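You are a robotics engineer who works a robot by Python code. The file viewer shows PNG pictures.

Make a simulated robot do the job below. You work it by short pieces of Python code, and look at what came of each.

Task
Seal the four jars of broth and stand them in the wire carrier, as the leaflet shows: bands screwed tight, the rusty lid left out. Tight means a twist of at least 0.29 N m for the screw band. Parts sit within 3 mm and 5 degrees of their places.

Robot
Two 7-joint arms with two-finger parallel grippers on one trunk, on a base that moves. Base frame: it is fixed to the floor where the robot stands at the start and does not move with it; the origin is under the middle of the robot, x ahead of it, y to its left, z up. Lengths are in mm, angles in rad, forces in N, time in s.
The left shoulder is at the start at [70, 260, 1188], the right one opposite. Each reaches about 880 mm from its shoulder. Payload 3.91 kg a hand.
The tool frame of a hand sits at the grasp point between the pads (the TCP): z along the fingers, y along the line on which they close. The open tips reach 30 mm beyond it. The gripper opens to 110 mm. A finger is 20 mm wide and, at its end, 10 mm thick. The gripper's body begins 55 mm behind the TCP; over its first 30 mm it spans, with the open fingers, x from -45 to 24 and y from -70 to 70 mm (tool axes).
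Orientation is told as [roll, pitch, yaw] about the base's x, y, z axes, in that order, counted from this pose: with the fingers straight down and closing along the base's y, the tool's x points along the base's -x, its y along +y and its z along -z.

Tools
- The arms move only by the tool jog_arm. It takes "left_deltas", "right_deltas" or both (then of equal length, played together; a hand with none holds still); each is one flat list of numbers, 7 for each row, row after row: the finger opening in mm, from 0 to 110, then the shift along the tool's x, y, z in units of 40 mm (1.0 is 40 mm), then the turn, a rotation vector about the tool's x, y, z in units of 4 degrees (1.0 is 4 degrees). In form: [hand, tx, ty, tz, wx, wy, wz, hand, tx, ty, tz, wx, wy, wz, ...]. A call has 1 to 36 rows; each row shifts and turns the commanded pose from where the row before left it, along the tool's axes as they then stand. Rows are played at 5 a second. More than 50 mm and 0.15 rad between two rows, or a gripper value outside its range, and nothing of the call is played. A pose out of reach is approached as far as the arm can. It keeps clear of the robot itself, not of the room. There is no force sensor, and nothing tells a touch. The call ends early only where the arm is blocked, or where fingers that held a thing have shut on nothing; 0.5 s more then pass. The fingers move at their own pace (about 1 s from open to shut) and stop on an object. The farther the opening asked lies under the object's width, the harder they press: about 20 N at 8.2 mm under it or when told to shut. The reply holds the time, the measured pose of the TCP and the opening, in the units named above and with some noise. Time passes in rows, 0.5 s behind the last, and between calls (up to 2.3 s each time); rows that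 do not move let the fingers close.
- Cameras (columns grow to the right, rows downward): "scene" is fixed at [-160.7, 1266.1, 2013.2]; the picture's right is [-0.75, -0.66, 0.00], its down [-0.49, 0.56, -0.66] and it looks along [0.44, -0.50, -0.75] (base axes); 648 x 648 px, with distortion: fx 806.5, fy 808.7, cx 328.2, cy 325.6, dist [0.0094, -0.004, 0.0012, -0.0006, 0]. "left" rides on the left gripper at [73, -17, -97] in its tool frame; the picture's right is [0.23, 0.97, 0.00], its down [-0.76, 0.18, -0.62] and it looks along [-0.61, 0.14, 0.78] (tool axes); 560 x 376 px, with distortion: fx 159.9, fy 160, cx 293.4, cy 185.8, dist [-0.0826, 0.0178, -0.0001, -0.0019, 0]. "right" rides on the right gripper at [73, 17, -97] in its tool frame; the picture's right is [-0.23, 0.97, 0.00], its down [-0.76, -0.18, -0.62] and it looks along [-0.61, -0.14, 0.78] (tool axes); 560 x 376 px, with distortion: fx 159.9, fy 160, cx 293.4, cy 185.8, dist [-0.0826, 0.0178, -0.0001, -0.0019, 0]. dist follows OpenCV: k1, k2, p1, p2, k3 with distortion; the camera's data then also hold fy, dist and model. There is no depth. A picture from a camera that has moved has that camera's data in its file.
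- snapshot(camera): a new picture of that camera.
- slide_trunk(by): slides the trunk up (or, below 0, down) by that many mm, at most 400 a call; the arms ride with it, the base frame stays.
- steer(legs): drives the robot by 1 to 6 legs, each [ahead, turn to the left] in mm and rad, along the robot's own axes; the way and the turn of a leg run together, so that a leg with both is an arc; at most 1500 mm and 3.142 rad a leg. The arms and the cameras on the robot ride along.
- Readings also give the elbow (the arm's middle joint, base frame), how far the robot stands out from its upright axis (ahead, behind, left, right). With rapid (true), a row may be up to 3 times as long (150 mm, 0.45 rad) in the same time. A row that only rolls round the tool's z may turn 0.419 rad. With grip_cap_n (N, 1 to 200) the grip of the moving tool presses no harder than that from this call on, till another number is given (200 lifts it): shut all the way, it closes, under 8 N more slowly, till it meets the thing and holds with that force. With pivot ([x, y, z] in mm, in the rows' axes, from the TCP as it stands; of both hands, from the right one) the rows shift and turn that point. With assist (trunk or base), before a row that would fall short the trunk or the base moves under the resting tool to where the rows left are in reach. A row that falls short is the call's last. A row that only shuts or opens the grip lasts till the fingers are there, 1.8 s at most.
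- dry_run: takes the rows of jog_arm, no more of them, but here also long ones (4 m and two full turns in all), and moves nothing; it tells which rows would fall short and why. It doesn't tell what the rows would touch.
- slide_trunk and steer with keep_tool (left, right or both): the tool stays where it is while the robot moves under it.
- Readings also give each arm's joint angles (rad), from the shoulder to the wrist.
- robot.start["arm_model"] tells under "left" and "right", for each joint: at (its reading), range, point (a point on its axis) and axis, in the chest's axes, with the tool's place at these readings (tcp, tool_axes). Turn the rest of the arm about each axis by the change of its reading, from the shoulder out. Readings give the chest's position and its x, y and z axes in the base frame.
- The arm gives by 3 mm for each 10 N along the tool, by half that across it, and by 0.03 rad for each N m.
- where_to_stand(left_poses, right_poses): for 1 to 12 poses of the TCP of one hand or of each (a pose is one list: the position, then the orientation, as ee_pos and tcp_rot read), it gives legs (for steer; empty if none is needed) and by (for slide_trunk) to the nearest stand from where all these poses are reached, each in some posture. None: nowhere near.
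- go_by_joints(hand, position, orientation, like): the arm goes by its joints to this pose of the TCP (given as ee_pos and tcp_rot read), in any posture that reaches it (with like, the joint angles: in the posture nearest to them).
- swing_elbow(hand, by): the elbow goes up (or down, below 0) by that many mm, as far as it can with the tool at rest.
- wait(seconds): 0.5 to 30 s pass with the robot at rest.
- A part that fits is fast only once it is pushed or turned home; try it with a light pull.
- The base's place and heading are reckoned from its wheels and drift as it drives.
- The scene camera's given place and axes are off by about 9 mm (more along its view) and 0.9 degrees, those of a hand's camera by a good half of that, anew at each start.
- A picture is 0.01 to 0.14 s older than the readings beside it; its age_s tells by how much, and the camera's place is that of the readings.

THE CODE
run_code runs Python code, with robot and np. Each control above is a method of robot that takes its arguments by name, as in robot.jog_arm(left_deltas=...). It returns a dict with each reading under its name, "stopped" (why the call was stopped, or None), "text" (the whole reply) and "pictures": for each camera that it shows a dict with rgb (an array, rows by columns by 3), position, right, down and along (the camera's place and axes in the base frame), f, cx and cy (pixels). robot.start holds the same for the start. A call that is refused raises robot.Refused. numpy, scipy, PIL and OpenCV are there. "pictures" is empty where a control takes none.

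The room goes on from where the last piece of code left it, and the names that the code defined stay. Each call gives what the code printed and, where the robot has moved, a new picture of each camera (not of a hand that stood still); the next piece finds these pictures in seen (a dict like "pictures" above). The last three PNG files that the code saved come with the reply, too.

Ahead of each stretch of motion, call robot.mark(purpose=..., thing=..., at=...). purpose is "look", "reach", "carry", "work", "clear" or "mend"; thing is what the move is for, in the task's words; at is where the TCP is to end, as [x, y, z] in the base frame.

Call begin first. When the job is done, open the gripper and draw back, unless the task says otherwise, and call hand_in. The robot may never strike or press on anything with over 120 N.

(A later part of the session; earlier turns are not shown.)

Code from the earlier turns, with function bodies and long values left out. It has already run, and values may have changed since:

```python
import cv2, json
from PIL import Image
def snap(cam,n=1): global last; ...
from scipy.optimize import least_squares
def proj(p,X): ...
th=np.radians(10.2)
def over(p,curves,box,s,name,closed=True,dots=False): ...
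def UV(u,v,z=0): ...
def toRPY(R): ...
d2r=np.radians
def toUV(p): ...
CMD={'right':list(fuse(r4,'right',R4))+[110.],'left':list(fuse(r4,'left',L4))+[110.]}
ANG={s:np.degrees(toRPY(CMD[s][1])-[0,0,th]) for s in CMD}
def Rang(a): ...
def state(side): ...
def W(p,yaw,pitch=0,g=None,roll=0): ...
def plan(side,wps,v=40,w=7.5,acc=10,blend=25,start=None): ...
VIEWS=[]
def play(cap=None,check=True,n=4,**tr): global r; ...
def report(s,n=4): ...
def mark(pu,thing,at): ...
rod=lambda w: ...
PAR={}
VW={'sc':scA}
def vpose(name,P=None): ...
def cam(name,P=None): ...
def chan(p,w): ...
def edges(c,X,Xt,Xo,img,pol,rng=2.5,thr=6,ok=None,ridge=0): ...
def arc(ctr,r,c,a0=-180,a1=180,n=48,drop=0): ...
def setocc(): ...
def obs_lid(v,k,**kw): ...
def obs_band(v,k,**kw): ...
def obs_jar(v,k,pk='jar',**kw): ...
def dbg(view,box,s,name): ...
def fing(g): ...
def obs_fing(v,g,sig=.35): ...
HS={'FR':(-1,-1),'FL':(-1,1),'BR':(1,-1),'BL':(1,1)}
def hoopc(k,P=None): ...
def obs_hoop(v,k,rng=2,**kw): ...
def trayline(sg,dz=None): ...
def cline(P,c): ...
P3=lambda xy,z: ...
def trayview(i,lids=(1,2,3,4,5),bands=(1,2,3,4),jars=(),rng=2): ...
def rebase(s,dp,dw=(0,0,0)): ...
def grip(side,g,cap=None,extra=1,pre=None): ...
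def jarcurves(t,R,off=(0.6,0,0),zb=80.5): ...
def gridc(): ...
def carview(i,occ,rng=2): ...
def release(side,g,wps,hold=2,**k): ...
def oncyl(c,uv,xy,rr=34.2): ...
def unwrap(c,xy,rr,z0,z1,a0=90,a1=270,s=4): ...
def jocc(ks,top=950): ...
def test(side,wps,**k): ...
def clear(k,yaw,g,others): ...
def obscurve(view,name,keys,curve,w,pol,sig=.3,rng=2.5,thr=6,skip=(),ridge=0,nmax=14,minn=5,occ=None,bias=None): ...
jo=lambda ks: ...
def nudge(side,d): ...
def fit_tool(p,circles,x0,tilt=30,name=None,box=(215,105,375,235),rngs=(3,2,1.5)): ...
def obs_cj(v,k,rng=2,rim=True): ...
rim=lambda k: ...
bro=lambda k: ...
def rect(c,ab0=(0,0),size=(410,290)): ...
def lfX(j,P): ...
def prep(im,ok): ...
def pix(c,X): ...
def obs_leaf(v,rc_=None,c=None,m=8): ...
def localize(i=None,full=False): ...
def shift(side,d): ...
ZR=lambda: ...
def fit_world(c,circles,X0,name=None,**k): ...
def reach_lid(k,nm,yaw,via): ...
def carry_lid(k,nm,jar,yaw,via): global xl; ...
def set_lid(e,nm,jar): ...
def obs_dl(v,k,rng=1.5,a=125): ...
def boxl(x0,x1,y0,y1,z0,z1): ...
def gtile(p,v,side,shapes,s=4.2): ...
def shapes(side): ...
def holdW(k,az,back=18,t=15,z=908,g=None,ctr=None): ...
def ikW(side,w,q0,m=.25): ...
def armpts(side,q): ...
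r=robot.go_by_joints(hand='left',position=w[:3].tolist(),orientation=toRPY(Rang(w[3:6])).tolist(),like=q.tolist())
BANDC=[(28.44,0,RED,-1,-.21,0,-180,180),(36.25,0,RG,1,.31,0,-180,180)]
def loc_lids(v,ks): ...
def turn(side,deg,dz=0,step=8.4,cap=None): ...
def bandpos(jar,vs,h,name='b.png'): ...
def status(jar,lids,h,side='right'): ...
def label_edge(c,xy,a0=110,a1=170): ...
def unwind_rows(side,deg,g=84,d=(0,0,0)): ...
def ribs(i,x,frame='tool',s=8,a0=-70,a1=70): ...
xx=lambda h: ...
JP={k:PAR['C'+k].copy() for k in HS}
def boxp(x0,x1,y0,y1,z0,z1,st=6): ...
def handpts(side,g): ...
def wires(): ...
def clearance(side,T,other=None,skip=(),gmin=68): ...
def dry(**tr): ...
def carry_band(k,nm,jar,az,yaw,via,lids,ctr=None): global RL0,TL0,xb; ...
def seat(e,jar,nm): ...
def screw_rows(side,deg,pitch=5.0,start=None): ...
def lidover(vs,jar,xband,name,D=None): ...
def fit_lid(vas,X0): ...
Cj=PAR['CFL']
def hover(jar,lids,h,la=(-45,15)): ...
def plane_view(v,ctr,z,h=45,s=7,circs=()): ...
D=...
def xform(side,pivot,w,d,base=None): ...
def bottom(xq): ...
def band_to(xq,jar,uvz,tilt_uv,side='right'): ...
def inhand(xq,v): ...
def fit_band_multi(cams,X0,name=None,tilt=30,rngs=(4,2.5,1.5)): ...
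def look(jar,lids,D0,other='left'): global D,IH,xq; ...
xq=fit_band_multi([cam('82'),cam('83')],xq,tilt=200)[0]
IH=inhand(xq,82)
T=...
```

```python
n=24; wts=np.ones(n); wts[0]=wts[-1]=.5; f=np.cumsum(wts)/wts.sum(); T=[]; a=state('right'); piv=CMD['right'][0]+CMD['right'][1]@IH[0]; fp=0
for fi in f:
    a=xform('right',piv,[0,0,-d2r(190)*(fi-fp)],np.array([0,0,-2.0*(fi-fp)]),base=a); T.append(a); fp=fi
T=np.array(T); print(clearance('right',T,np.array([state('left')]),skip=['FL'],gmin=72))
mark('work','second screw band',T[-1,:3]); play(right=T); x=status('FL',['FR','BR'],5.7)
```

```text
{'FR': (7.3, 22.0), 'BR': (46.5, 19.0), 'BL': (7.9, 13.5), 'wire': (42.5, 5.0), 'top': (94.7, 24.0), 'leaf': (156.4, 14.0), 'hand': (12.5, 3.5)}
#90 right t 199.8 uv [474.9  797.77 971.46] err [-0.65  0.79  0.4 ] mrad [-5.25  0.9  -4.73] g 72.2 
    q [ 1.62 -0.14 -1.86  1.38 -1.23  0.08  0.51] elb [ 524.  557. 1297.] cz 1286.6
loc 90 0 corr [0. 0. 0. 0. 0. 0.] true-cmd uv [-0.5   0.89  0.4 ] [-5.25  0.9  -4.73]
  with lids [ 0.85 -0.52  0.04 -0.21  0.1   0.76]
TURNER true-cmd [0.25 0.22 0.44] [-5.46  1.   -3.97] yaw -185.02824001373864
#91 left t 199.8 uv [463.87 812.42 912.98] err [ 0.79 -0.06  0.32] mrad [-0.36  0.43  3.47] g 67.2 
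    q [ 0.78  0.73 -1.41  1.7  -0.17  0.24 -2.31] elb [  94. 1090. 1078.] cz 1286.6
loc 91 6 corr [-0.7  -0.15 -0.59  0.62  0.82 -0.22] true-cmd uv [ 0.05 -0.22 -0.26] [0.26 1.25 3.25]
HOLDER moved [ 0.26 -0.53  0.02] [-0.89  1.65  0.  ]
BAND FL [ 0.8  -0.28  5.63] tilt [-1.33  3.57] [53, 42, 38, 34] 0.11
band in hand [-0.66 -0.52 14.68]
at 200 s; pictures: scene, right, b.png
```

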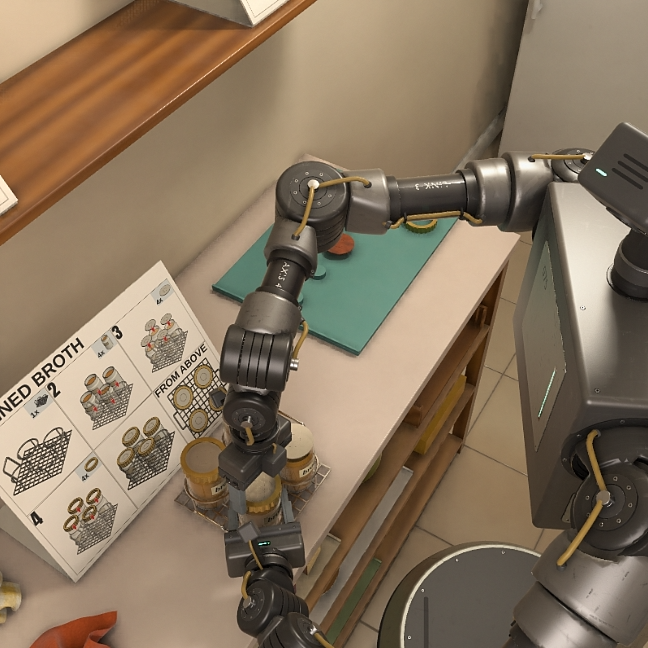

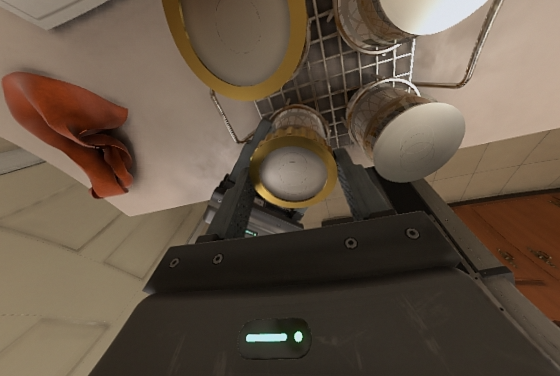

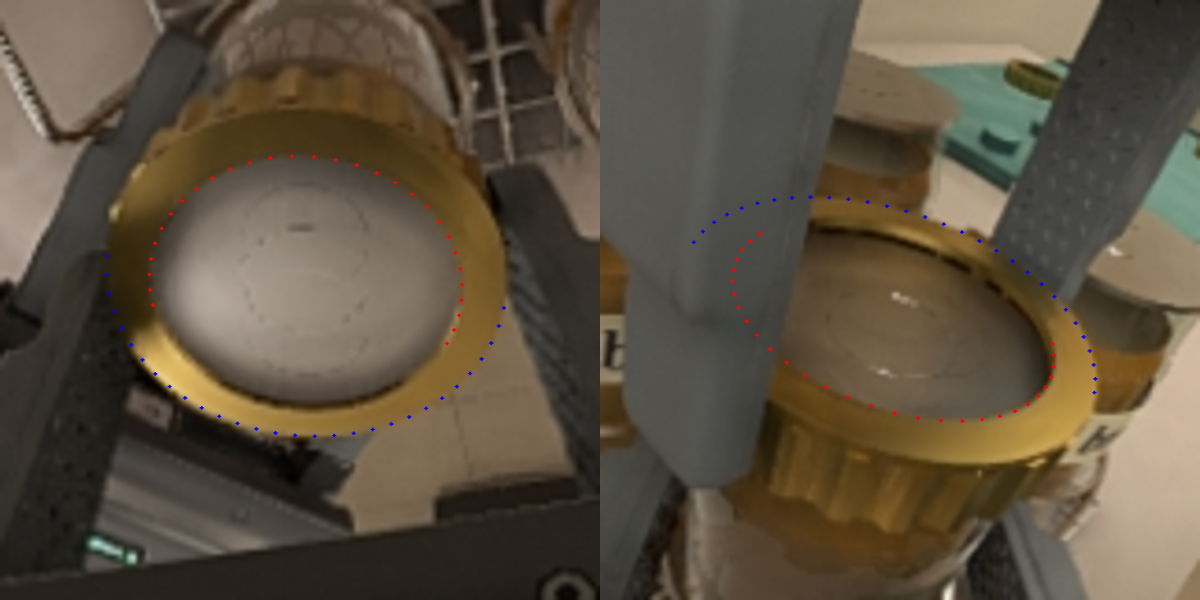

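```python
def regrip(side,yaw,ctr,ztop,g=83):
    a=state(side); a[6]=g; T=[a.copy()]
    a[:3]=P3(ctr,ztop+17.0); a[3:5]=0; a[5]+=5; T.append(a.copy())
    n=int(np.ceil((yaw-a[5])/23)); d=(yaw-a[5])/n
    for i in range(n): a[5]+=d; T.append(a.copy())
    return np.array(T)
T=regrip('right',-5,x[:2]-UV(-.3,.3)[:2]-UV(.4,0)[:2],x[2]); print(clearance('right',T,np.array([state('left')]),skip=['FL']))
play(right=T); x=status('FL',['FR','BR'],5.6); t,R=vpose(str(len(VIEWS)-2)); d=R.T@(x[:3]-t); assert np.hypot(*d[:2])<2
a=state('right'); a[6]=0
play(cap=12,right=np.r_[[a],screw_rows('right',252,5.0,a)]); x=status('FL',['FR','BR'],2.15)
```

```text
{'FR': (2.7, 1.0), 'BR': (45.1, 4.5), 'BL': (3.9, 6.5), 'wire': (44.9, 9.0), 'top': (94.3, 1.0), 'leaf': (153.6, 5.5), 'hand': (13.4, 3.5)}
#92 right t 202.5 uv [474.47 799.96 972.27] err [-0.69  1.47 -1.62] mrad [-0.41 -9.16  1.44] g 83.0 
    q [ 1.81 -0.27 -2.19  1.38 -0.94  0.34 -2.49] elb [ 485.  590. 1356.] cz 1288.8
loc 92 0 corr [0. 0. 0. 0. 0. 0.] true-cmd uv [-0.42  1.57 -1.62] [-0.41 -9.16  1.44]
  with lids [-0.49 -0.64  0.61 -0.44 -0.1  -0.29]
TURNER true-cmd [-1.01  1.02 -1.01] [-0.85 -9.26  1.15] yaw -4.9999999999999645
#93 left t 202.5 uv [463.36 812.43 912.91] err [ 0.28 -0.14  0.25] mrad [-0.83 -1.28  3.75] g 67.2 
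    q [ 0.78  0.73 -1.41  1.7  -0.17  0.25 -2.31] elb [  90. 1090. 1078.] cz 1288.8
loc 93 5 corr [-0.57  0.04 -0.53  0.1   0.66  0.18] true-cmd uv [-0.3  -0.06 -0.28] [-0.72 -0.62  3.93]
HOLDER moved [-0.08 -0.37  0.  ] [-1.88 -0.22  0.68]
BAND FL [ 0.13 -0.36  5.59] tilt [-4.93  2.49] [60, 48, 39, 41] 0.19
band in hand [-0.36 -0.73 16.03]
#94 right t 208.2 uv [474.32 799.44 970.64] err [-0.75  0.93  0.25] mrad [-0.21 -0.89  2.57] g 71.9 
    q [ 1.66 -0.2  -1.92  1.3  -1.24  0.17  1.75] elb [ 508.  576. 1306.] cz 1286.1
loc 94 7 corr [-0.07 -0.75 -0.19 -0.16  0.09 -0.45] true-cmd uv [-0.78  0.32  0.06] [-0.37 -0.81  2.12]
  with lids [ 0.06 -0.89 -0.39  0.45 -0.28  0.3 ]
TURNER true-cmd [-0.67  0.16 -0.14] [ 0.23 -1.17  2.87] yaw -256.99999999999994
#95 left t 208.2 uv [463.49 812.5  913.  ] err [ 0.4  -0.06  0.34] mrad [-0.51 -1.19  2.82] g 67.2 
    q [ 0.78  0.73 -1.41  1.7  -0.17  0.24 -2.31] elb [  91. 1092. 1076.] cz 1286.1
loc 95 6 corr [-0.67  0.09 -0.71  0.27  0.91  0.2 ] true-cmd uv [-0.25  0.08 -0.37] [-0.24 -0.28  3.02]
HOLDER moved [-0.04 -0.23 -0.08] [-1.39  0.12 -0.24]
BAND FL [ 0.09 -0.05  2.1 ] tilt [-0.57 -1.2 ] [54, 34, 47, 49] 0.17
band in hand [-0.35 -0.12 16.89]
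at 208 s; pictures: scene, right, b.png
```

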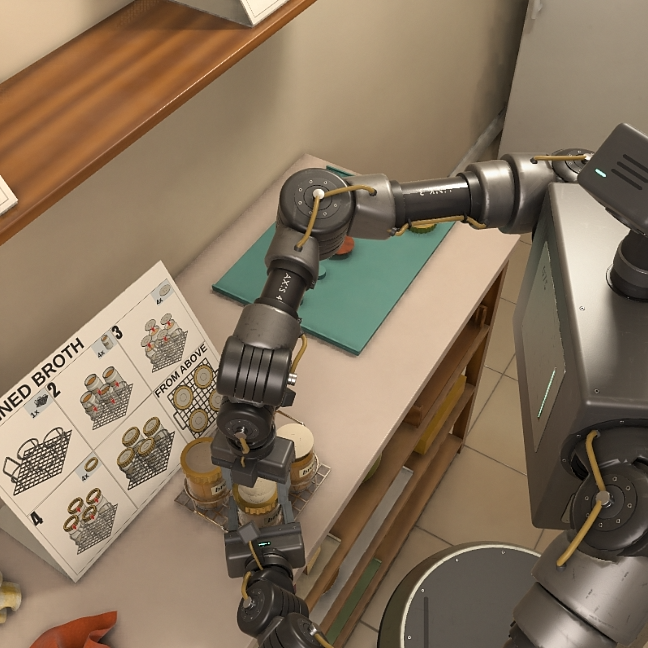

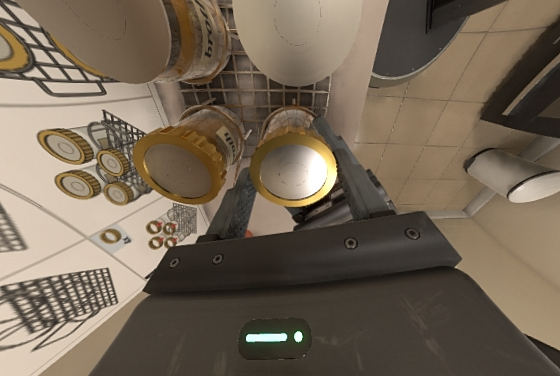

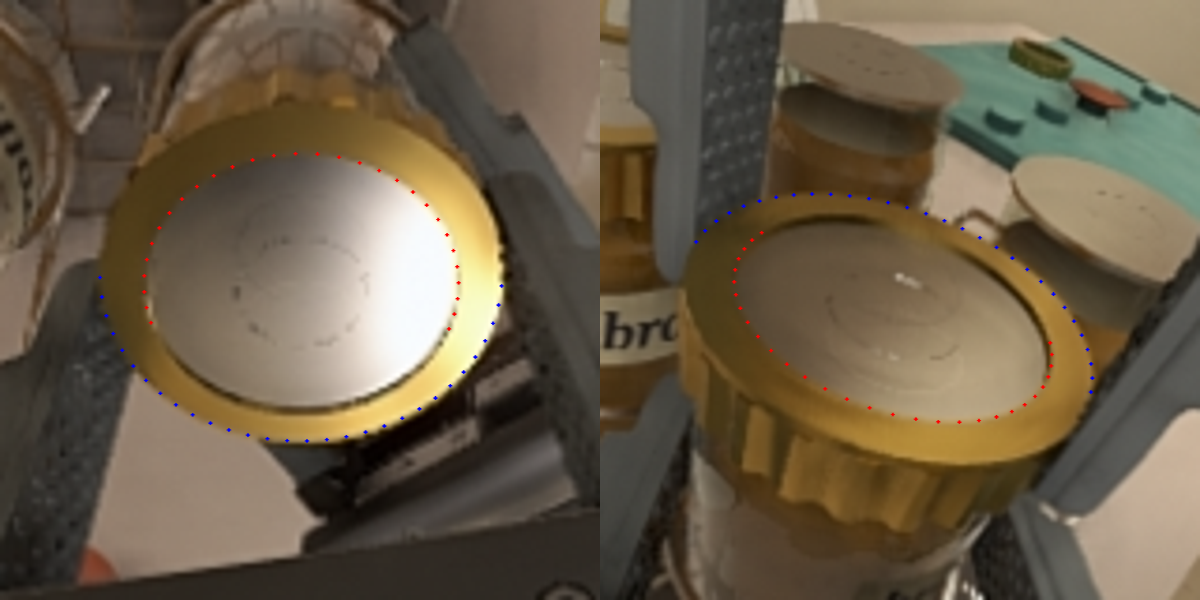

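```python
print(state('right'),state('left'),len(VIEWS))
print(r['text'])
```

```text
[ 326.    869.87  970.39    0.      0.   -257.      0.  ] [311.88 881.79 912.66   0.    75.   130.     0.  ] 96
time_s: 208.2
left_ee_pos: [312.3, 882.0, 913.0]
left_tcp_rot: [0.0, 1.311, 2.45]
left_opening: 67.2
left_joint angles: [0.782, 0.731, -1.405, 1.702, -0.173, 0.244, -2.311]
left_elbow: [-103.4, 1091.2, 1076.5]
right_ee_pos: [325.7, 870.6, 971.0]
right_tcp_rot: [0.0, 0.001, 1.979]
right_opening: 71.9
right_joint angles: [1.655, -0.202, -1.92, 1.304, -1.239, 0.173, 1.745]
right_elbow: [397.7, 656.8, 1305.8]
right joints allow a turn about the tool's z of: [1.222, -3.142]
trunk travel left (down, up): [-798.0, 142.0]
robot x, y, heading: [-45.1, 523.7, 0.635]
stands out: [563.0, 284.0, 564.0, 327.0]
chest position: [-44.8, 525.7, 1286.1]
chest axes: [[0.8071, 0.5904, -0.0001], [-0.5904, 0.8071, -0.0001], [0.0001, 0.0001, 1.0]]
at 208 s; pictures: none, as the robot has not moved
```

```python
TL0,RL0=vpose('95')
mark('work','screw band, turned tight',CMD['right'][0])
def tighten(side,steps,dz=0.15,cap=200):
    a=state(side); T=[]; tot=sum(steps)
    for s in steps:
        a[5]-=s; a[2]-=dz*s/tot; T.append(a.copy())
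    return play(cap=cap,**{side:np.array(T)})
tighten('right',[3,5,5,4,3,2])
x=status('FL',['FR','BR'],2)
```

```text
#96 right t 209.7 uv [473.6  799.53 970.06] err [-1.47  0.88 -0.19] mrad [-2.63  2.65 21.96] g 71.8 
    q [ 1.65 -0.2  -1.92  1.3  -1.24  0.17  2.11] elb [ 508.  576. 1306.] cz 1287.3
loc 96 6 corr [ 0.39 -0.78  0.38  0.18 -0.45 -1.02] true-cmd uv [-1.04  0.29  0.19] [-2.45  2.2  20.95]
  with lids [ 0.87 -1.19 -0.07  1.33 -1.37  1.05]
TURNER true-cmd [-0.65 -0.19 -0.25] [-1.31  1.26 23.01] yaw -278.99999999999994
#97 left t 209.7 uv [463.73 813.11 913.12] err [0.53 0.6  0.46] mrad [ -0.14  -0.15 -19.  ] g 67.1 
    q [ 0.79  0.73 -1.41  1.69 -0.19  0.27 -2.31] elb [  94. 1094. 1077.] cz 1287.3
loc 97 8 corr [-0.55 -0.42 -0.85 -0.35  1.    0.01] true-cmd uv [ 0.01  0.18 -0.39] [ -0.5    0.85 -18.99]
HOLDER moved [ 0.27  0.1  -0.02] [ -0.26   1.12 -22.01]
BAND FL [ 0.11 -0.13  1.79] tilt [-0.39 -2.45] [54, 39, 53, 45] 0.11
band in hand [-0.66  0.02 16.93]
at 210 s; pictures: scene, right, b.png
```

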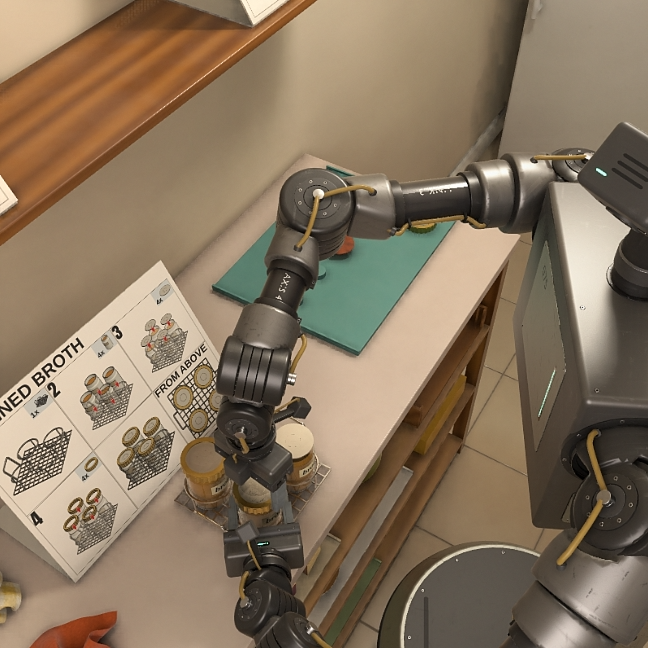

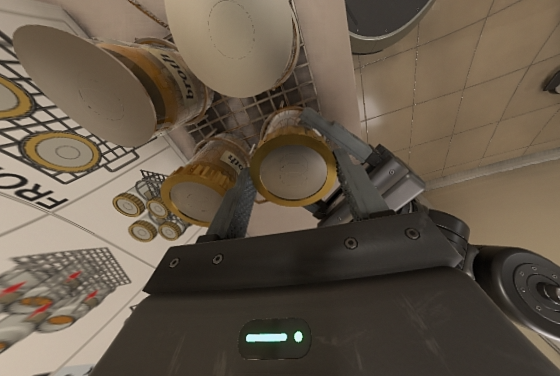

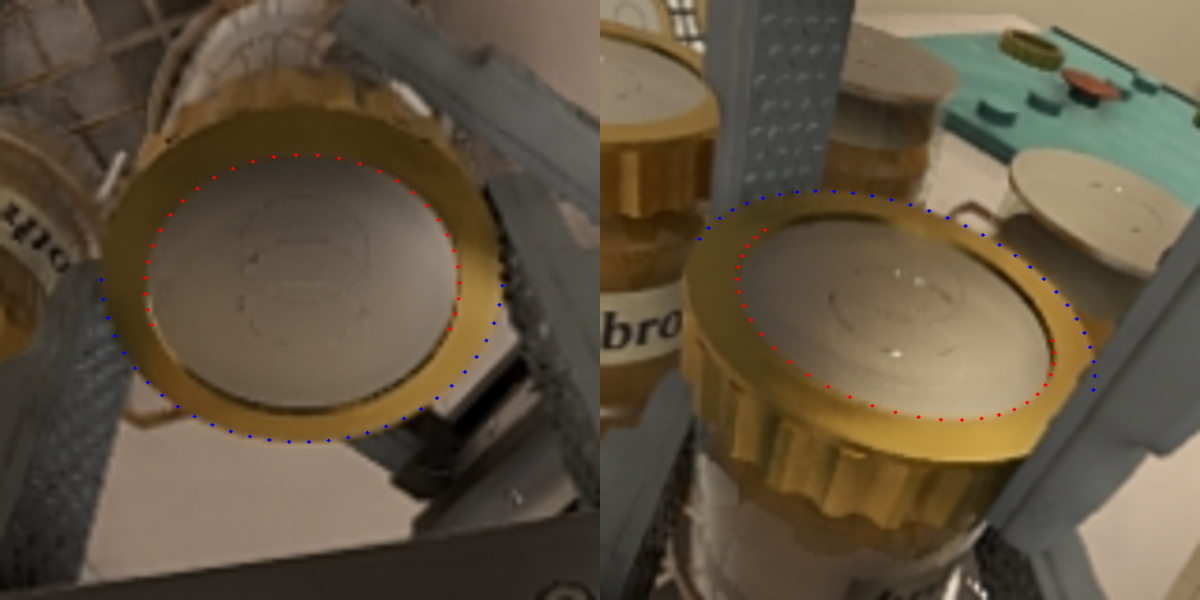

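```python
print({k:toUV(P3(PAR[k],0))[:2] for k in ('B3','B4')})
for k in HS: print(k,'off hoop',toUV(P3(JP[k],0)-P3(hoopc(k),0))[:2],toUV(P3(PAR['C'+k],0)-P3(hoopc(k),0))[:2])
aR=state('right'); aR[6]=84
up=shift('right',[0,0,34])*[1,1,1,1,1,1,np.nan]
TR=np.r_[[aR]*2,plan('right',[up,W(UV(560,600,1004),-240),W(P3(PAR['B3'],920),-172,0,92),W(P3(PAR['B3'],882.5),-170)],blend=20,v=38,w=8.4,acc=10,start=aR)]
print(len(TR),dry(right=TR))
qL=np.array(r['left_joint angles'])
for az in (-25,-20,-15,-10,-5,0):
  for t in (15,20):
    aL=state('left'); aL[6]=84
    TL=np.r_[[aL]*2,plan('left',[holdW('FL',-50,back=95),holdW('FR',az,back=95,t=t)],start=aL,v=22,acc=6,blend=20)]
    T2=plan('left',[holdW('FR',az,t=t)],start=TL[-1],v=14,acc=4)
    print(az,t,len(TL),dry(left=np.r_[TL,T2]),clearance('left',np.r_[TL,T2]))
    print(ikW('left',holdW('FR',az,t=t),qL))
```

```text
{'B3': array([573.83,  22.49]), 'B4': array([780.6 , 137.55])}
FR off hoop [0.43 1.74] [0.43 1.74]
FL off hoop [0.12 0.18] [0.12 0.18]
BR off hoop [0.25 0.82] [0.25 0.82]
BL off hoop [-0.45  0.9 ] [ 0.57 -0.54]
29 (29, 'every row is in reach')
-25 15 15 (24, 'every row is in reach') {'FR': (8.0, 21.5), 'FL': (-10.5, 11.5), 'BR': (43.5, 24.0), 'BL': (21.8, 2.0), 'wire': (4.6, 2.5), 'top': (43.8, 24.0), 'leaf': (139.0, 2.0)}
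(array([ 0.47,  0.52, -1.37,  1.97,  0.26, -0.45, -2.57]), np.float64(3.470895688906239e-07))
-25 20 15 (24, 'every row is in reach') {'FR': (8.0, 21.5), 'FL': (-15.7, 11.5), 'BR': (43.0, 24.0), 'BL': (21.8, 2.0), 'wire': (4.6, 2.5), 'top': (43.8, 2.0), 'leaf': (139.0, 2.0)}
(array([ 0.53,  0.52, -1.38,  2.  ,  0.19, -0.58, -2.5 ]), np.float64(3.6873265855774663e-07))
-20 15 16 (25, 'every row is in reach') {'FR': (8.0, 22.5), 'FL': (-7.7, 12.0), 'BR': (47.2, 25.0), 'BL': (21.8, 2.0), 'wire': (4.6, 2.5), 'top': (43.8, 25.0), 'leaf': (139.0, 2.0)}
(array([ 0.41,  0.48, -1.35,  1.98,  0.37, -0.52, -2.67]), np.float64(3.619557788798744e-06))
-20 20 16 (25, 'every row is in reach') {'FR': (8.0, 22.5), 'FL': (-12.9, 12.0), 'BR': (46.7, 25.0), 'BL': (21.8, 2.0), 'wire': (4.6, 2.5), 'top': (43.8, 2.0), 'leaf': (139.0, 2.0)}
(array([ 0.46,  0.48, -1.37,  2.02,  0.31, -0.65, -2.61]), np.float64(2.1750336372861057e-07))
-15 15 16 (25, 'every row is in reach') {'FR': (8.0, 22.5), 'FL': (-5.5, 11.5), 'BR': (51.1, 25.0), 'BL': (21.8, 2.0), 'wire': (4.6, 2.5), 'top': (43.8, 25.0), 'leaf': (139.0, 2.0)}
(array([ 0.35,  0.43, -1.33,  1.98,  0.48, -0.56, -2.78]), np.float64(4.850944145573521e-07))
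-15 20 16 (25, 'every row is in reach') {'FR': (8.0, 22.5), 'FL': (-10.5, 11.5), 'BR': (50.6, 25.0), 'BL': (21.8, 2.0), 'wire': (4.6, 2.5), 'top': (43.8, 2.0), 'leaf': (139.0, 2.0)}
(array([ 0.4 ,  0.43, -1.35,  2.02,  0.45, -0.7 , -2.73]), np.float64(4.085490957095317e-07))
-10 15 17 (26, 'every row is in reach') {'FR': (8.0, 23.5), 'FL': (-3.9, 12.0), 'BR': (54.9, 26.0), 'BL': (21.8, 2.0), 'wire': (4.6, 2.5), 'top': (43.8, 26.0), 'leaf': (139.0, 2.0)}
(array([ 0.29,  0.37, -1.31,  1.98,  0.6 , -0.59, -2.9 ]), np.float64(5.430096325653722e-07))
-10 20 17 (26, 'left hand would fall short: row 16 (row 16: joint 7 at its end (1 is at the shoulder); short by 5.0 mm and 0.017 rad; another posture of the arm reaches the last pose; with assist the robot looks for a place from which the rows are in reach)') {'FR': (8.0, 23.5), 'FL': (-8.8, 12.0), 'BR': (54.4, 26.0), 'BL': (21.8, 2.0), 'wire': (4.6, 2.5), 'top': (43.8, 2.0), 'leaf': (139.0, 2.0)}
(array([ 0.34,  0.37, -1.34,  2.02,  0.6 , -0.73, -2.88]), np.float64(2.8515104135706792e-06))
-5 15 17 (26, 'left hand would fall short: row 15, 16 (row 15: joint 7 at its end (1 is at the shoulder); short by 6.0 mm and 0.035 rad; another posture of the arm reaches the last pose; with assist the robot looks for a place from which the rows are in reach)') {'FR': (8.0, 23.5), 'FL': (-2.8, 11.5), 'BR': (58.8, 26.0), 'BL': (21.8, 2.0), 'wire': (4.6, 2.5), 'top': (43.8, 26.0), 'leaf': (139.0, 2.0)}
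(array([ 0.27,  0.31, -1.34,  1.97,  0.77, -0.6 , -3.01]), np.float64(2.4589599618352054e-06))
-5 20 17 (26, 'left hand would fall short: row 15, 16 (row 15: joint 7 at its end (1 is at the shoulder); short by 7.0 mm and 0.035 rad; another posture of the arm reaches the last pose; with assist the robot looks for a place from which the rows are in reach)') {'FR': (8.0, 23.5), 'FL': (-7.6, 12.0), 'BR': (58.3, 26.0), 'BL': (21.8, 2.0), 'wire': (4.6, 2.5), 'top': (43.8, 2.0), 'leaf': (139.0, 2.0)}
(array([ 0.31,  0.31, -1.36,  2.01,  0.78, -0.75, -3.01]), np.float64(2.6909397158192406e-06))
0 15 17 (26, 'left hand would fall short: row 14, 15, 16 (row 14: joint 7 at its end (1 is at the shoulder); short by 4.0 mm and 0.017 rad; another posture of the arm reaches the last pose; with assist the robot looks for a place from which the rows are in reach)') {'FR': (8.0, 23.5), 'FL': (-2.3, 11.5), 'BR': (59.9, 26.0), 'BL': (21.8, 2.0), 'wire': (4.6, 2.5), 'top': (43.8, 26.0), 'leaf': (139.0, 2.0)}
(array([ 0.28,  0.25, -1.41,  1.95,  0.96, -0.61, -3.09]), np.float64(1.72086959488027e-05))
0 20 17 (26, 'left hand would fall short: row 14, 15, 16 (row 14: joint 7 at its end (1 is at the shoulder); short by 5.0 mm and 0.035 rad; another posture of the arm reaches the last pose; with assist the robot looks for a place from which the rows are in reach)') {'FR': (8.0, 23.5), 'FL': (-7.0, 11.5), 'BR': (59.5, 26.0), 'BL': (21.8, 2.0), 'wire': (4.6, 2.5), 'top': (43.8, 2.0), 'leaf': (139.0, 2.0)}
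(array([ 0.28,  0.24, -1.37,  1.98,  0.95, -0.74, -3.14]), np.float64(3.747503973343669e-06))
at 210 s; pictures: scene
```

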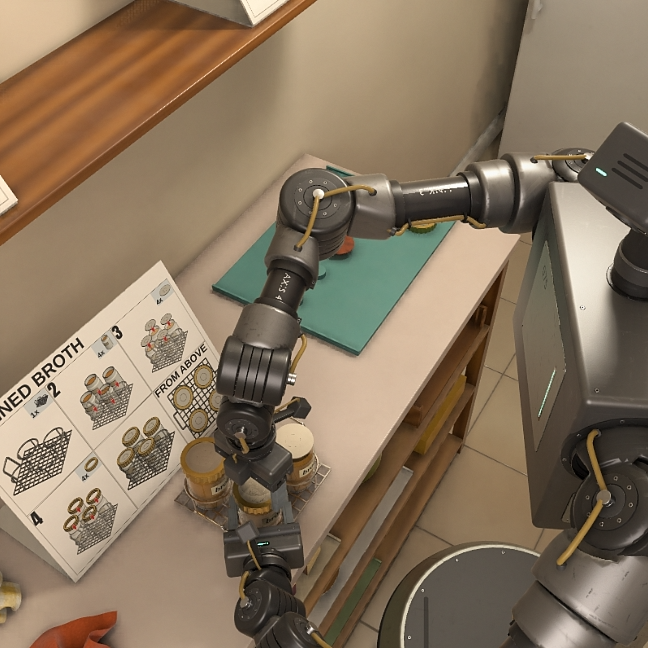

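```python
for az in (-20,-17,-15,-12,-10):
    TL=np.r_[[aL]*2,plan('left',[holdW('FL',-50,back=100),holdW('FL',-22,back=115)*[1,1,1,1,1,0,1]+[0,0,0,0,0,180-36,0],holdW('FR',az,back=100)],start=aL,v=24,acc=6,blend=25)]
    T2=plan('left',[holdW('FR',az)],start=TL[-1],v=14,acc=4)
    print(az,len(TL),dry(left=np.r_[TL,T2]),clearance('left',TL,TR))
    sv=(CMD['left'],ANG['left']); CMD['left']=[TL[-1,:3].copy(),Rang(TL[-1,3:6]),84]; ANG['left']=TL[-1,3:6].copy()
    print('    slide',clearance('left',T2)); CMD['left'],ANG['left']=sv
print(clearance('right',TR,TL))
```

```text
-20 16 (26, 'every row is in reach') {'FR': (27.5, 2.0), 'FL': (7.7, 0.5), 'BR': (96.6, 0.5), 'BL': (21.8, 2.0), 'wire': (4.6, 2.5), 'top': (43.8, 2.0), 'leaf': (139.0, 2.0), 'hand': (12.7, 1.0)}
    slide {'FR': (8.0, 7.0), 'FL': (2.0, 10.0), 'BR': (47.2, 10.0), 'BL': (53.7, 10.0), 'wire': (13.3, 10.0), 'top': (43.8, 10.0), 'leaf': (155.1, 10.0)}
-17 17 (27, 'every row is in reach') {'FR': (27.5, 2.0), 'FL': (7.7, 0.5), 'BR': (96.6, 0.5), 'BL': (21.8, 2.0), 'wire': (4.6, 2.5), 'top': (43.8, 2.0), 'leaf': (139.0, 2.0), 'hand': (12.7, 1.0)}
    slide {'FR': (8.0, 7.0), 'FL': (3.5, 6.5), 'BR': (49.5, 10.0), 'BL': (54.7, 10.0), 'wire': (13.2, 10.0), 'top': (43.8, 10.0), 'leaf': (157.5, 10.0)}
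-15 17 (27, 'every row is in reach') {'FR': (27.5, 2.0), 'FL': (7.7, 0.5), 'BR': (96.6, 0.5), 'BL': (21.8, 2.0), 'wire': (4.6, 2.5), 'top': (43.8, 2.0), 'leaf': (139.0, 2.0), 'hand': (12.7, 1.0)}
    slide {'FR': (8.0, 7.0), 'FL': (4.4, 10.0), 'BR': (51.1, 10.0), 'BL': (55.4, 10.0), 'wire': (13.2, 10.0), 'top': (43.8, 10.0), 'leaf': (159.1, 10.0)}
-12 17 (27, 'every row is in reach') {'FR': (27.5, 2.0), 'FL': (7.7, 0.5), 'BR': (96.6, 0.5), 'BL': (21.8, 2.0), 'wire': (4.6, 2.5), 'top': (43.8, 2.0), 'leaf': (139.0, 2.0), 'hand': (12.7, 1.0)}
    slide {'FR': (8.0, 7.0), 'FL': (5.5, 10.0), 'BR': (53.4, 10.0), 'BL': (56.7, 10.0), 'wire': (13.3, 10.0), 'top': (43.8, 10.0), 'leaf': (161.6, 10.0)}
-10 17 (27, 'every row is in reach') {'FR': (27.5, 2.0), 'FL': (7.7, 0.5), 'BR': (96.6, 0.5), 'BL': (21.8, 2.0), 'wire': (4.6, 2.5), 'top': (43.8, 2.0), 'leaf': (139.0, 2.0), 'hand': (12.7, 1.0)}
    slide {'FR': (8.0, 7.0), 'FL': (6.1, 10.0), 'BR': (54.9, 10.0), 'BL': (57.7, 10.0), 'wire': (13.2, 10.0), 'top': (43.8, 10.0), 'leaf': (163.2, 10.0)}
{'FR': (14.1, 8.5), 'FL': (3.7, 4.0), 'BR': (14.0, 9.5), 'BL': (3.2, 0.5), 'wire': (58.0, 2.0), 'top': (9.5, 29.0), 'leaf': (86.8, 11.0), 'hand': (11.0, 0.5)}
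at 210 s; pictures: scene
```

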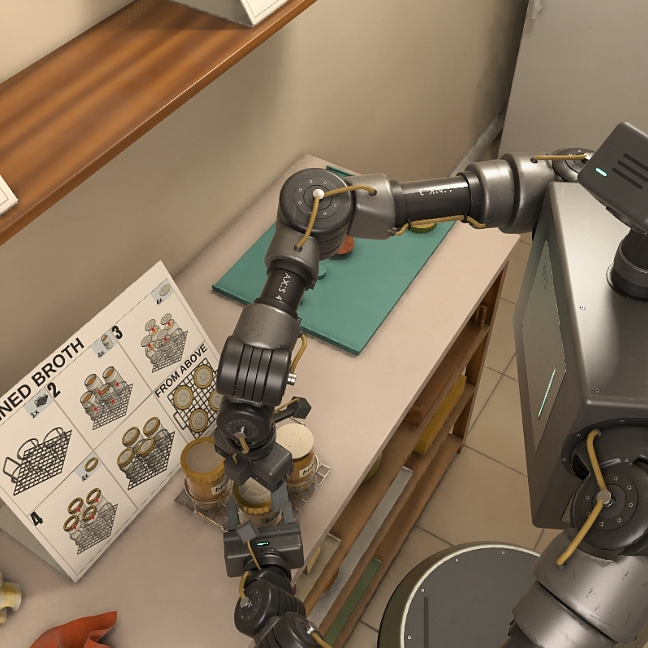

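```python
az=-12
aR=state('right'); aR[6]=83
TR=np.r_[[aR]*2,plan('right',[shift('right',[0,0,38])*[1,1,1,1,1,1,np.nan],W(UV(560,600,1004),-240),W(P3(PAR['B3'],920),-172,0,92),W(P3(PAR['B3'],882.5),-170)],blend=18,v=38,w=8.4,acc=10,start=aR)]
TL=np.r_[[state('left')]*3,[aL]*2,plan('left',[holdW('FL',-50,back=100),holdW('FL',-22,back=115)*[1,1,1,1,1,0,1]+[0,0,0,0,0,180-36,0],holdW('FR',az,back=95)],start=aL,v=22,acc=6,blend=25)]
print(clearance('right',TR,TL)); print(clearance('left',TL,TR))
mark('reach','third screw band',P3(PAR['B3'],882.5))
play(right=TR,left=TL)
iR,iL=len(VIEWS)-2,len(VIEWS)-1
xb=fit_tool(VIEWS[iR],BANDC,[0,0,18.2],name='a.png')
vl,tl,Rl=localize(iL); tl,Rl=loc_lids(vl,['FR','BR']); eL=tl-CMD['left'][0]; print('eL',toUV(eL))
VW['sc8']=snap('scene',6)
x=bandpos('FL',[vl,'sc8'],2)
```

```text
{'FR': (15.5, 8.5), 'FL': (3.2, 0.5), 'BR': (14.4, 10.0), 'BL': (3.7, 0.5), 'wire': (57.9, 0.5), 'top': (9.5, 29.0), 'leaf': (87.3, 11.0), 'hand': (11.1, 0.5)}
{'FR': (27.5, 5.0), 'FL': (-0.3, 0.5), 'BR': (94.9, 3.0), 'BL': (21.8, 5.0), 'wire': (4.6, 5.5), 'top': (43.8, 5.0), 'leaf': (139.0, 5.0), 'hand': (11.1, 1.0)}
#98 right t 216.8 uv [573.42  23.85 883.09] err [-0.65  1.26  0.59] mrad [-0.01  0.88  1.1 ] g 92.4 
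    q [ 1.65  1.68 -2.18  1.61 -1.04 -0.03 -1.37] elb [ 379.  -26. 1266.] cz 1287.7
#99 left t 216.8 uv [382.12 719.22 932.54] err [-0.38 -0.64 -0.05] mrad [ 2.89  0.67 -2.18] g 84.0 
    q [ 0.18  0.52 -1.34  2.2   0.67 -0.57 -3.01] elb [-10. 966. 954.] cz 1287.7
in hand [ 0.12  0.79 18.79  1.36  2.65] rms px 0.09 [60, 59]
loc 99 11 corr [-0.44 -0.13 -0.02  0.11  0.06  0.18] true-cmd uv [-0.95 -0.62 -0.07] [ 3.    0.73 -2.  ]
  with lids [-0.47 -0.35 -0.04  0.2  -0.03  0.66]
eL [-1.01 -0.83 -0.09]
BAND FL [0.16 0.37 1.67] tilt [4.09 5.8 ] [56, 33, 60, 60] 0.14
at 217 s; pictures: scene, right, left, a.png, b.png
```

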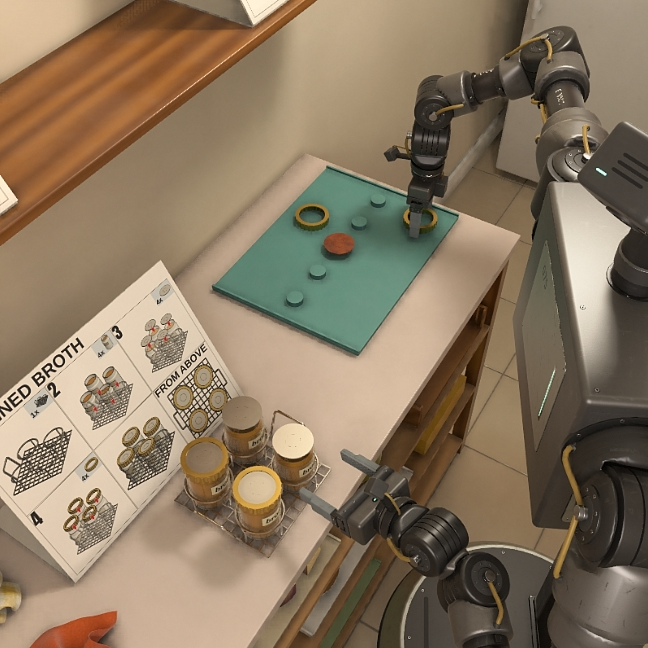

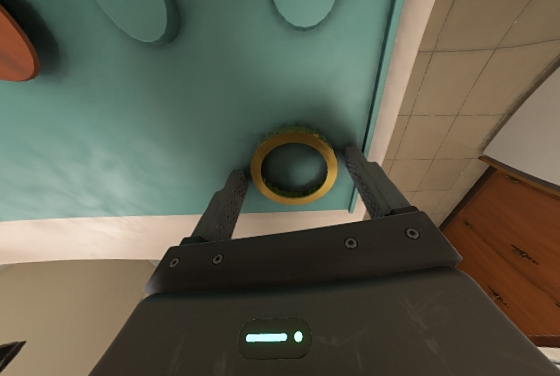

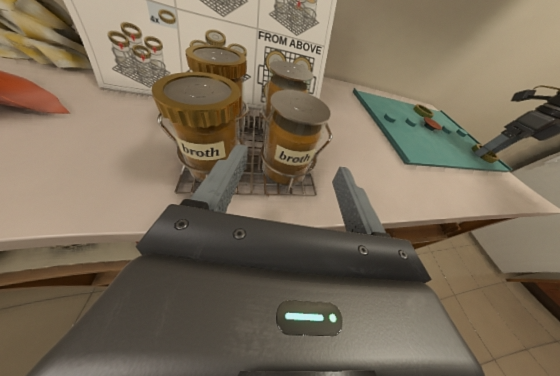

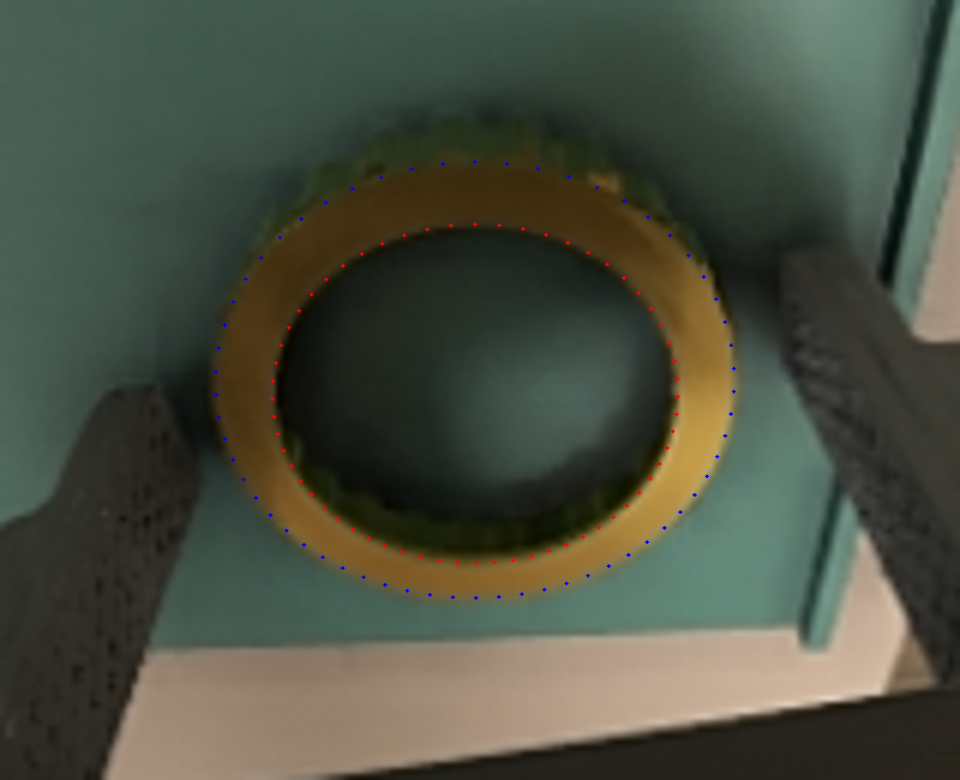

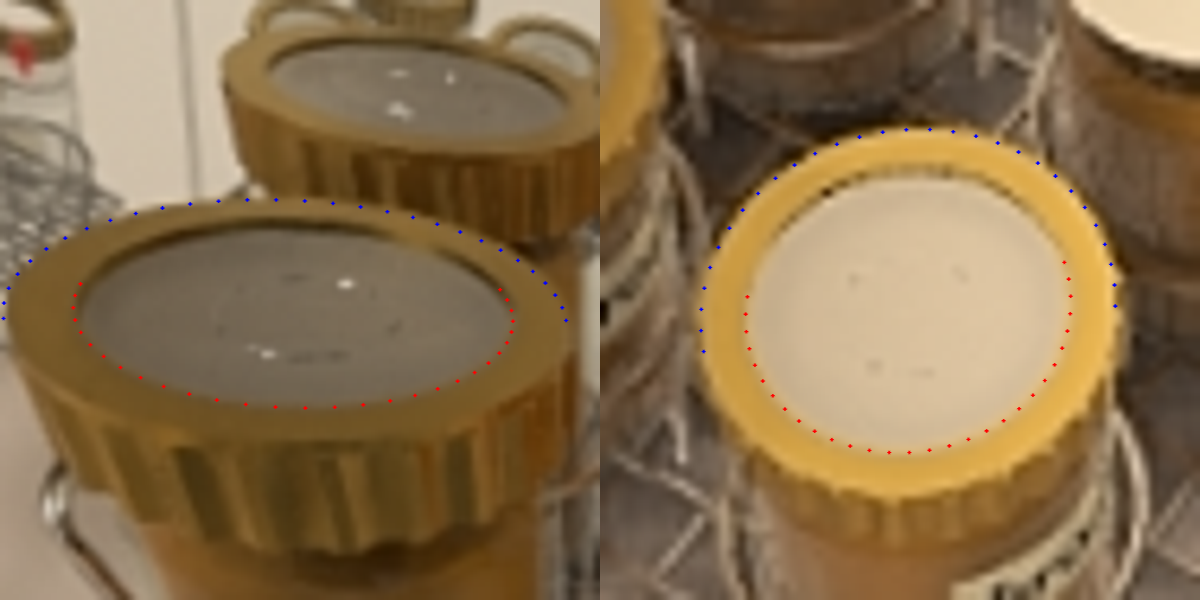

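```python
JP['FL']=x[:2].copy()
Cj=PAR['C'+'FR']
for yaw in (10,15,20,25,30):
    via=[W(UV(560,250,985),-130),W(UV(510,560,1014),yaw-40)]
    TR=plan('right',[W(P3(PAR['B3'],920),ANG['right'][2]+3)]+via+[W(P3(Cj,1012),yaw-2),W(P3(Cj,993),yaw)],blend=25,v=38,w=8.4,acc=9)
    TL=plan('left',[holdW('FR',az,g=84,ctr=Cj-eL[:2])],v=14,acc=4)
    print(yaw,dry(right=TR,left=TL))
    print(ikW('right',W(P3(Cj,977),yaw),[1.65,-0.0,-1.92,1.5,-1.24,0.17,-2.8],m=.0))
print(clearance('right',TR*[1,1,1,1,1,1,0],TL,gmin=72))
```

```text
10 (29, 'every row is in reach')
(array([ 1.63,  0.07, -1.81,  1.75, -1.33,  0.01, -2.75]), np.float64(8.397634189805103e-08))
15 (29, 'every row is in reach')
(array([ 1.63,  0.07, -1.81,  1.75, -1.33,  0.01, -2.84]), np.float64(1.750999488109528e-05))
20 (30, 'every row is in reach')
(array([ 1.63,  0.06, -1.81,  1.75, -1.32,  0.02, -2.93]), np.float64(1.8114336300456558e-05))
25 (30, 'every row is in reach')
(array([ 1.63,  0.07, -1.81,  1.75, -1.33,  0.01, -3.02]), np.float64(1.948656864804832e-05))
30 (31, 'every row is in reach')
(array([ 1.65,  0.06, -1.84,  1.75, -1.3 ,  0.03, -3.09]), np.float64(9.88092940730212e-07))
{'FR': (3.0, 31.0), 'FL': (18.7, 30.0), 'BR': (37.3, 31.0), 'BL': (86.1, 29.5), 'wire': (64.3, 31.0), 'top': (12.2, 0.5), 'leaf': (155.3, 22.0), 'hand': (28.5, 31.0)}
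at 217 s; pictures: scene
```

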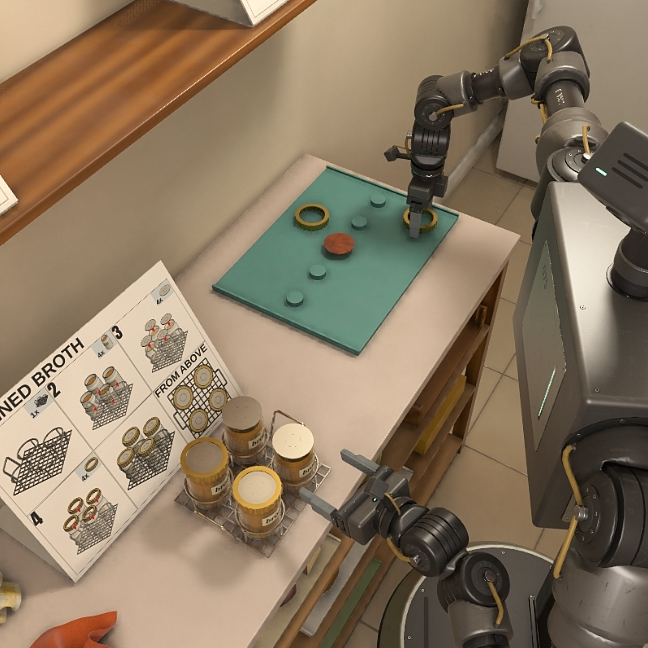

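```python
yaw=15
via=[W(UV(560,250,985),-130),W(UV(510,560,1014),yaw-40)]
e=carry_band('B3','third screw band','FR',az,yaw,via,['FR','BR'])
```

```text
#100 right t 218.1 uv [573.46  22.51 881.57] err [-0.76  0.65 -0.33] mrad [ 1.37  0.88 -0.82] g 71.7 
    q [ 1.65  1.68 -2.18  1.6  -1.04 -0.02 -1.38] elb [ 379.  -26. 1266.] cz 1287.7
in hand [ 0.36 -0.03 18.01 -0.97  3.13] rms px 0.09 [56, 38]
{'FR': (7.0, 29.0), 'FL': (4.9, 29.0), 'BR': (52.9, 29.0), 'BL': (55.4, 9.0), 'wire': (13.1, 29.0), 'top': (43.8, 29.0), 'leaf': (160.7, 29.0), 'hand': (36.4, 29.0)}
#101 right t 224.3 uv [472.27 702.48 992.85] err [-0.41  1.73 -0.15] mrad [-1.16 -1.08 -2.95] g 71.7 
    q [ 1.78  0.03 -1.98  1.79 -1.14  0.12 -2.77] elb [ 555.  502. 1353.] cz 1286.5
#102 left t 224.3 uv [456.36 704.82 912.67] err [ 0.04 -0.32  0.01] mrad [ 2.97  1.4  -1.36] g 84.0 
    q [ 0.32  0.39 -1.33  1.98  0.56 -0.58 -2.85] elb [ 54. 948. 949.] cz 1286.5
loc 102 5 corr [-0.46 -0.43 -0.27 -0.11  0.27 -0.  ] true-cmd uv [-0.54 -0.67 -0.26] [ 2.86  1.66 -1.36]
  with lids [-0.55 -0.37 -0.56  0.15 -0.65 -0.16]
jar in left [ 0.46  0.29 17.54]
#103 left t 225.4 uv [456.36 704.89 912.61] err [ 0.03 -0.26 -0.05] mrad [ 2.28  1.03 -2.61] g 67.3 
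    q [ 0.32  0.39 -1.33  1.98  0.56 -0.58 -2.85] elb [ 54. 948. 949.] cz 1286.5
loc 103 5 corr [-0.58 -0.19 -0.29  0.05  0.34  0.41] true-cmd uv [-0.62 -0.35 -0.34] [ 2.33  1.37 -2.19]
#104 right t 225.4 uv [472.23 702.35 993.19] err [-0.43  1.59  0.19] mrad [-1.42 -0.91 -3.95] g 71.7 
    q [ 1.78  0.03 -1.98  1.79 -1.14  0.12 -2.77] elb [ 555.  502. 1353.] cz 1286.5
loc 104 0 corr [0. 0. 0. 0. 0. 0.] true-cmd uv [-0.14  1.64  0.19] [-1.42 -0.91 -3.95]
  with lids [-0.03 -0.15 -0.17 -0.09  0.12  0.4 ]
band - jar [-0.53  1.35 23.73]
["left joints allow a turn about the tool's z of: [0.175, -6.109]"]
at 225 s; pictures: scene, right, left, a.png
```

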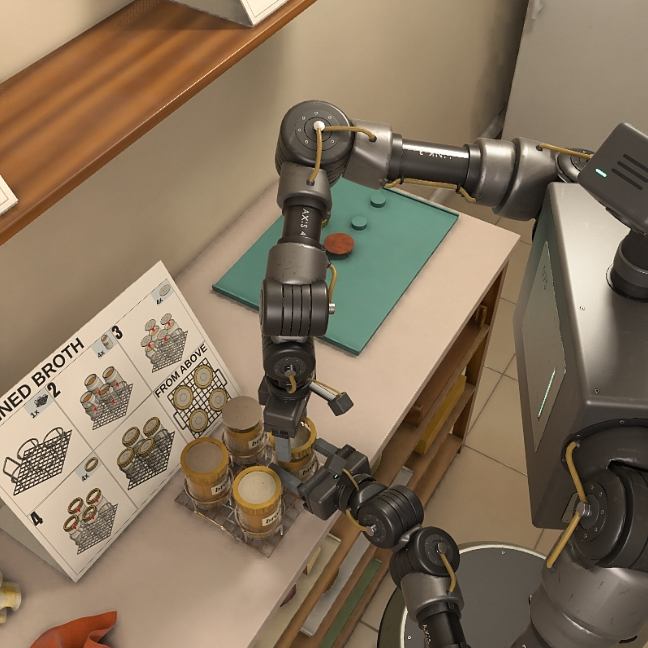

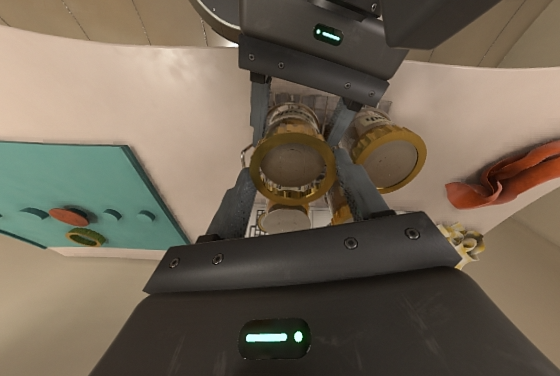

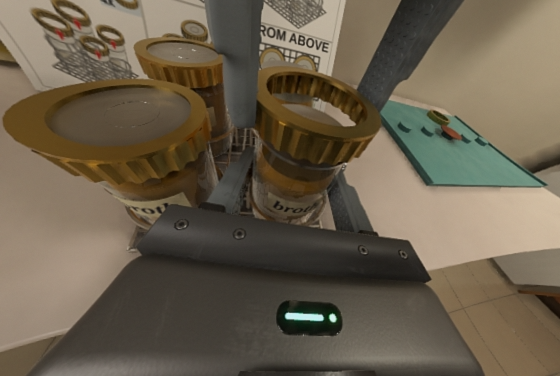

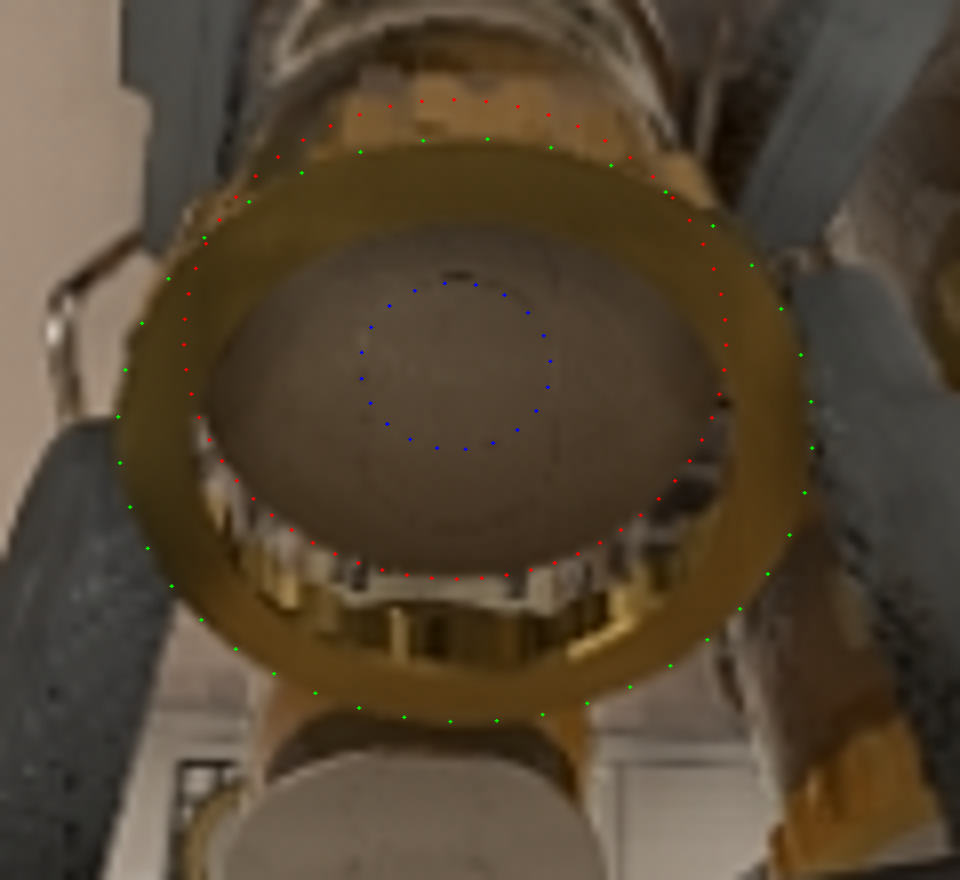

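```python
IH=(xb[:3].copy(),-rod([xb[3]/1e3,xb[4]/1e3,0])[:,2])
look('FR',['FR','BR'],PAR['DFR'])
```

```text
loc 104 0 corr [-0.03 -0.15 -0.17 -0.09  0.12  0.4 ] true-cmd uv [-0.19  1.5   0.01] [-1.51 -0.79 -3.55]
  with lids [-0.01 -0.14 -0.17 -0.09  0.11  0.41]
#105 left t 225.4 uv [456.36 704.89 912.61] err [ 0.03 -0.26 -0.05] mrad [ 2.28  1.03 -2.61] g 67.3 
    q [ 0.32  0.39 -1.33  1.98  0.56 -0.58 -2.85] elb [ 54. 948. 949.] cz 1286.5
loc 105 5 corr [-0.58 -0.19 -0.29  0.06  0.34  0.41] true-cmd uv [-0.62 -0.35 -0.34] [ 2.34  1.37 -2.2 ]
>> true-cmd [-0.18  1.51  0.01] lid [0.06 0.22] band bottom [-0.82  1.29  8.57] tilt uv [4.2  2.25] in hand [ 0.65 -0.09 17.18] [-1.18 -6.35] 0.17
at 225 s; pictures: a.png
```

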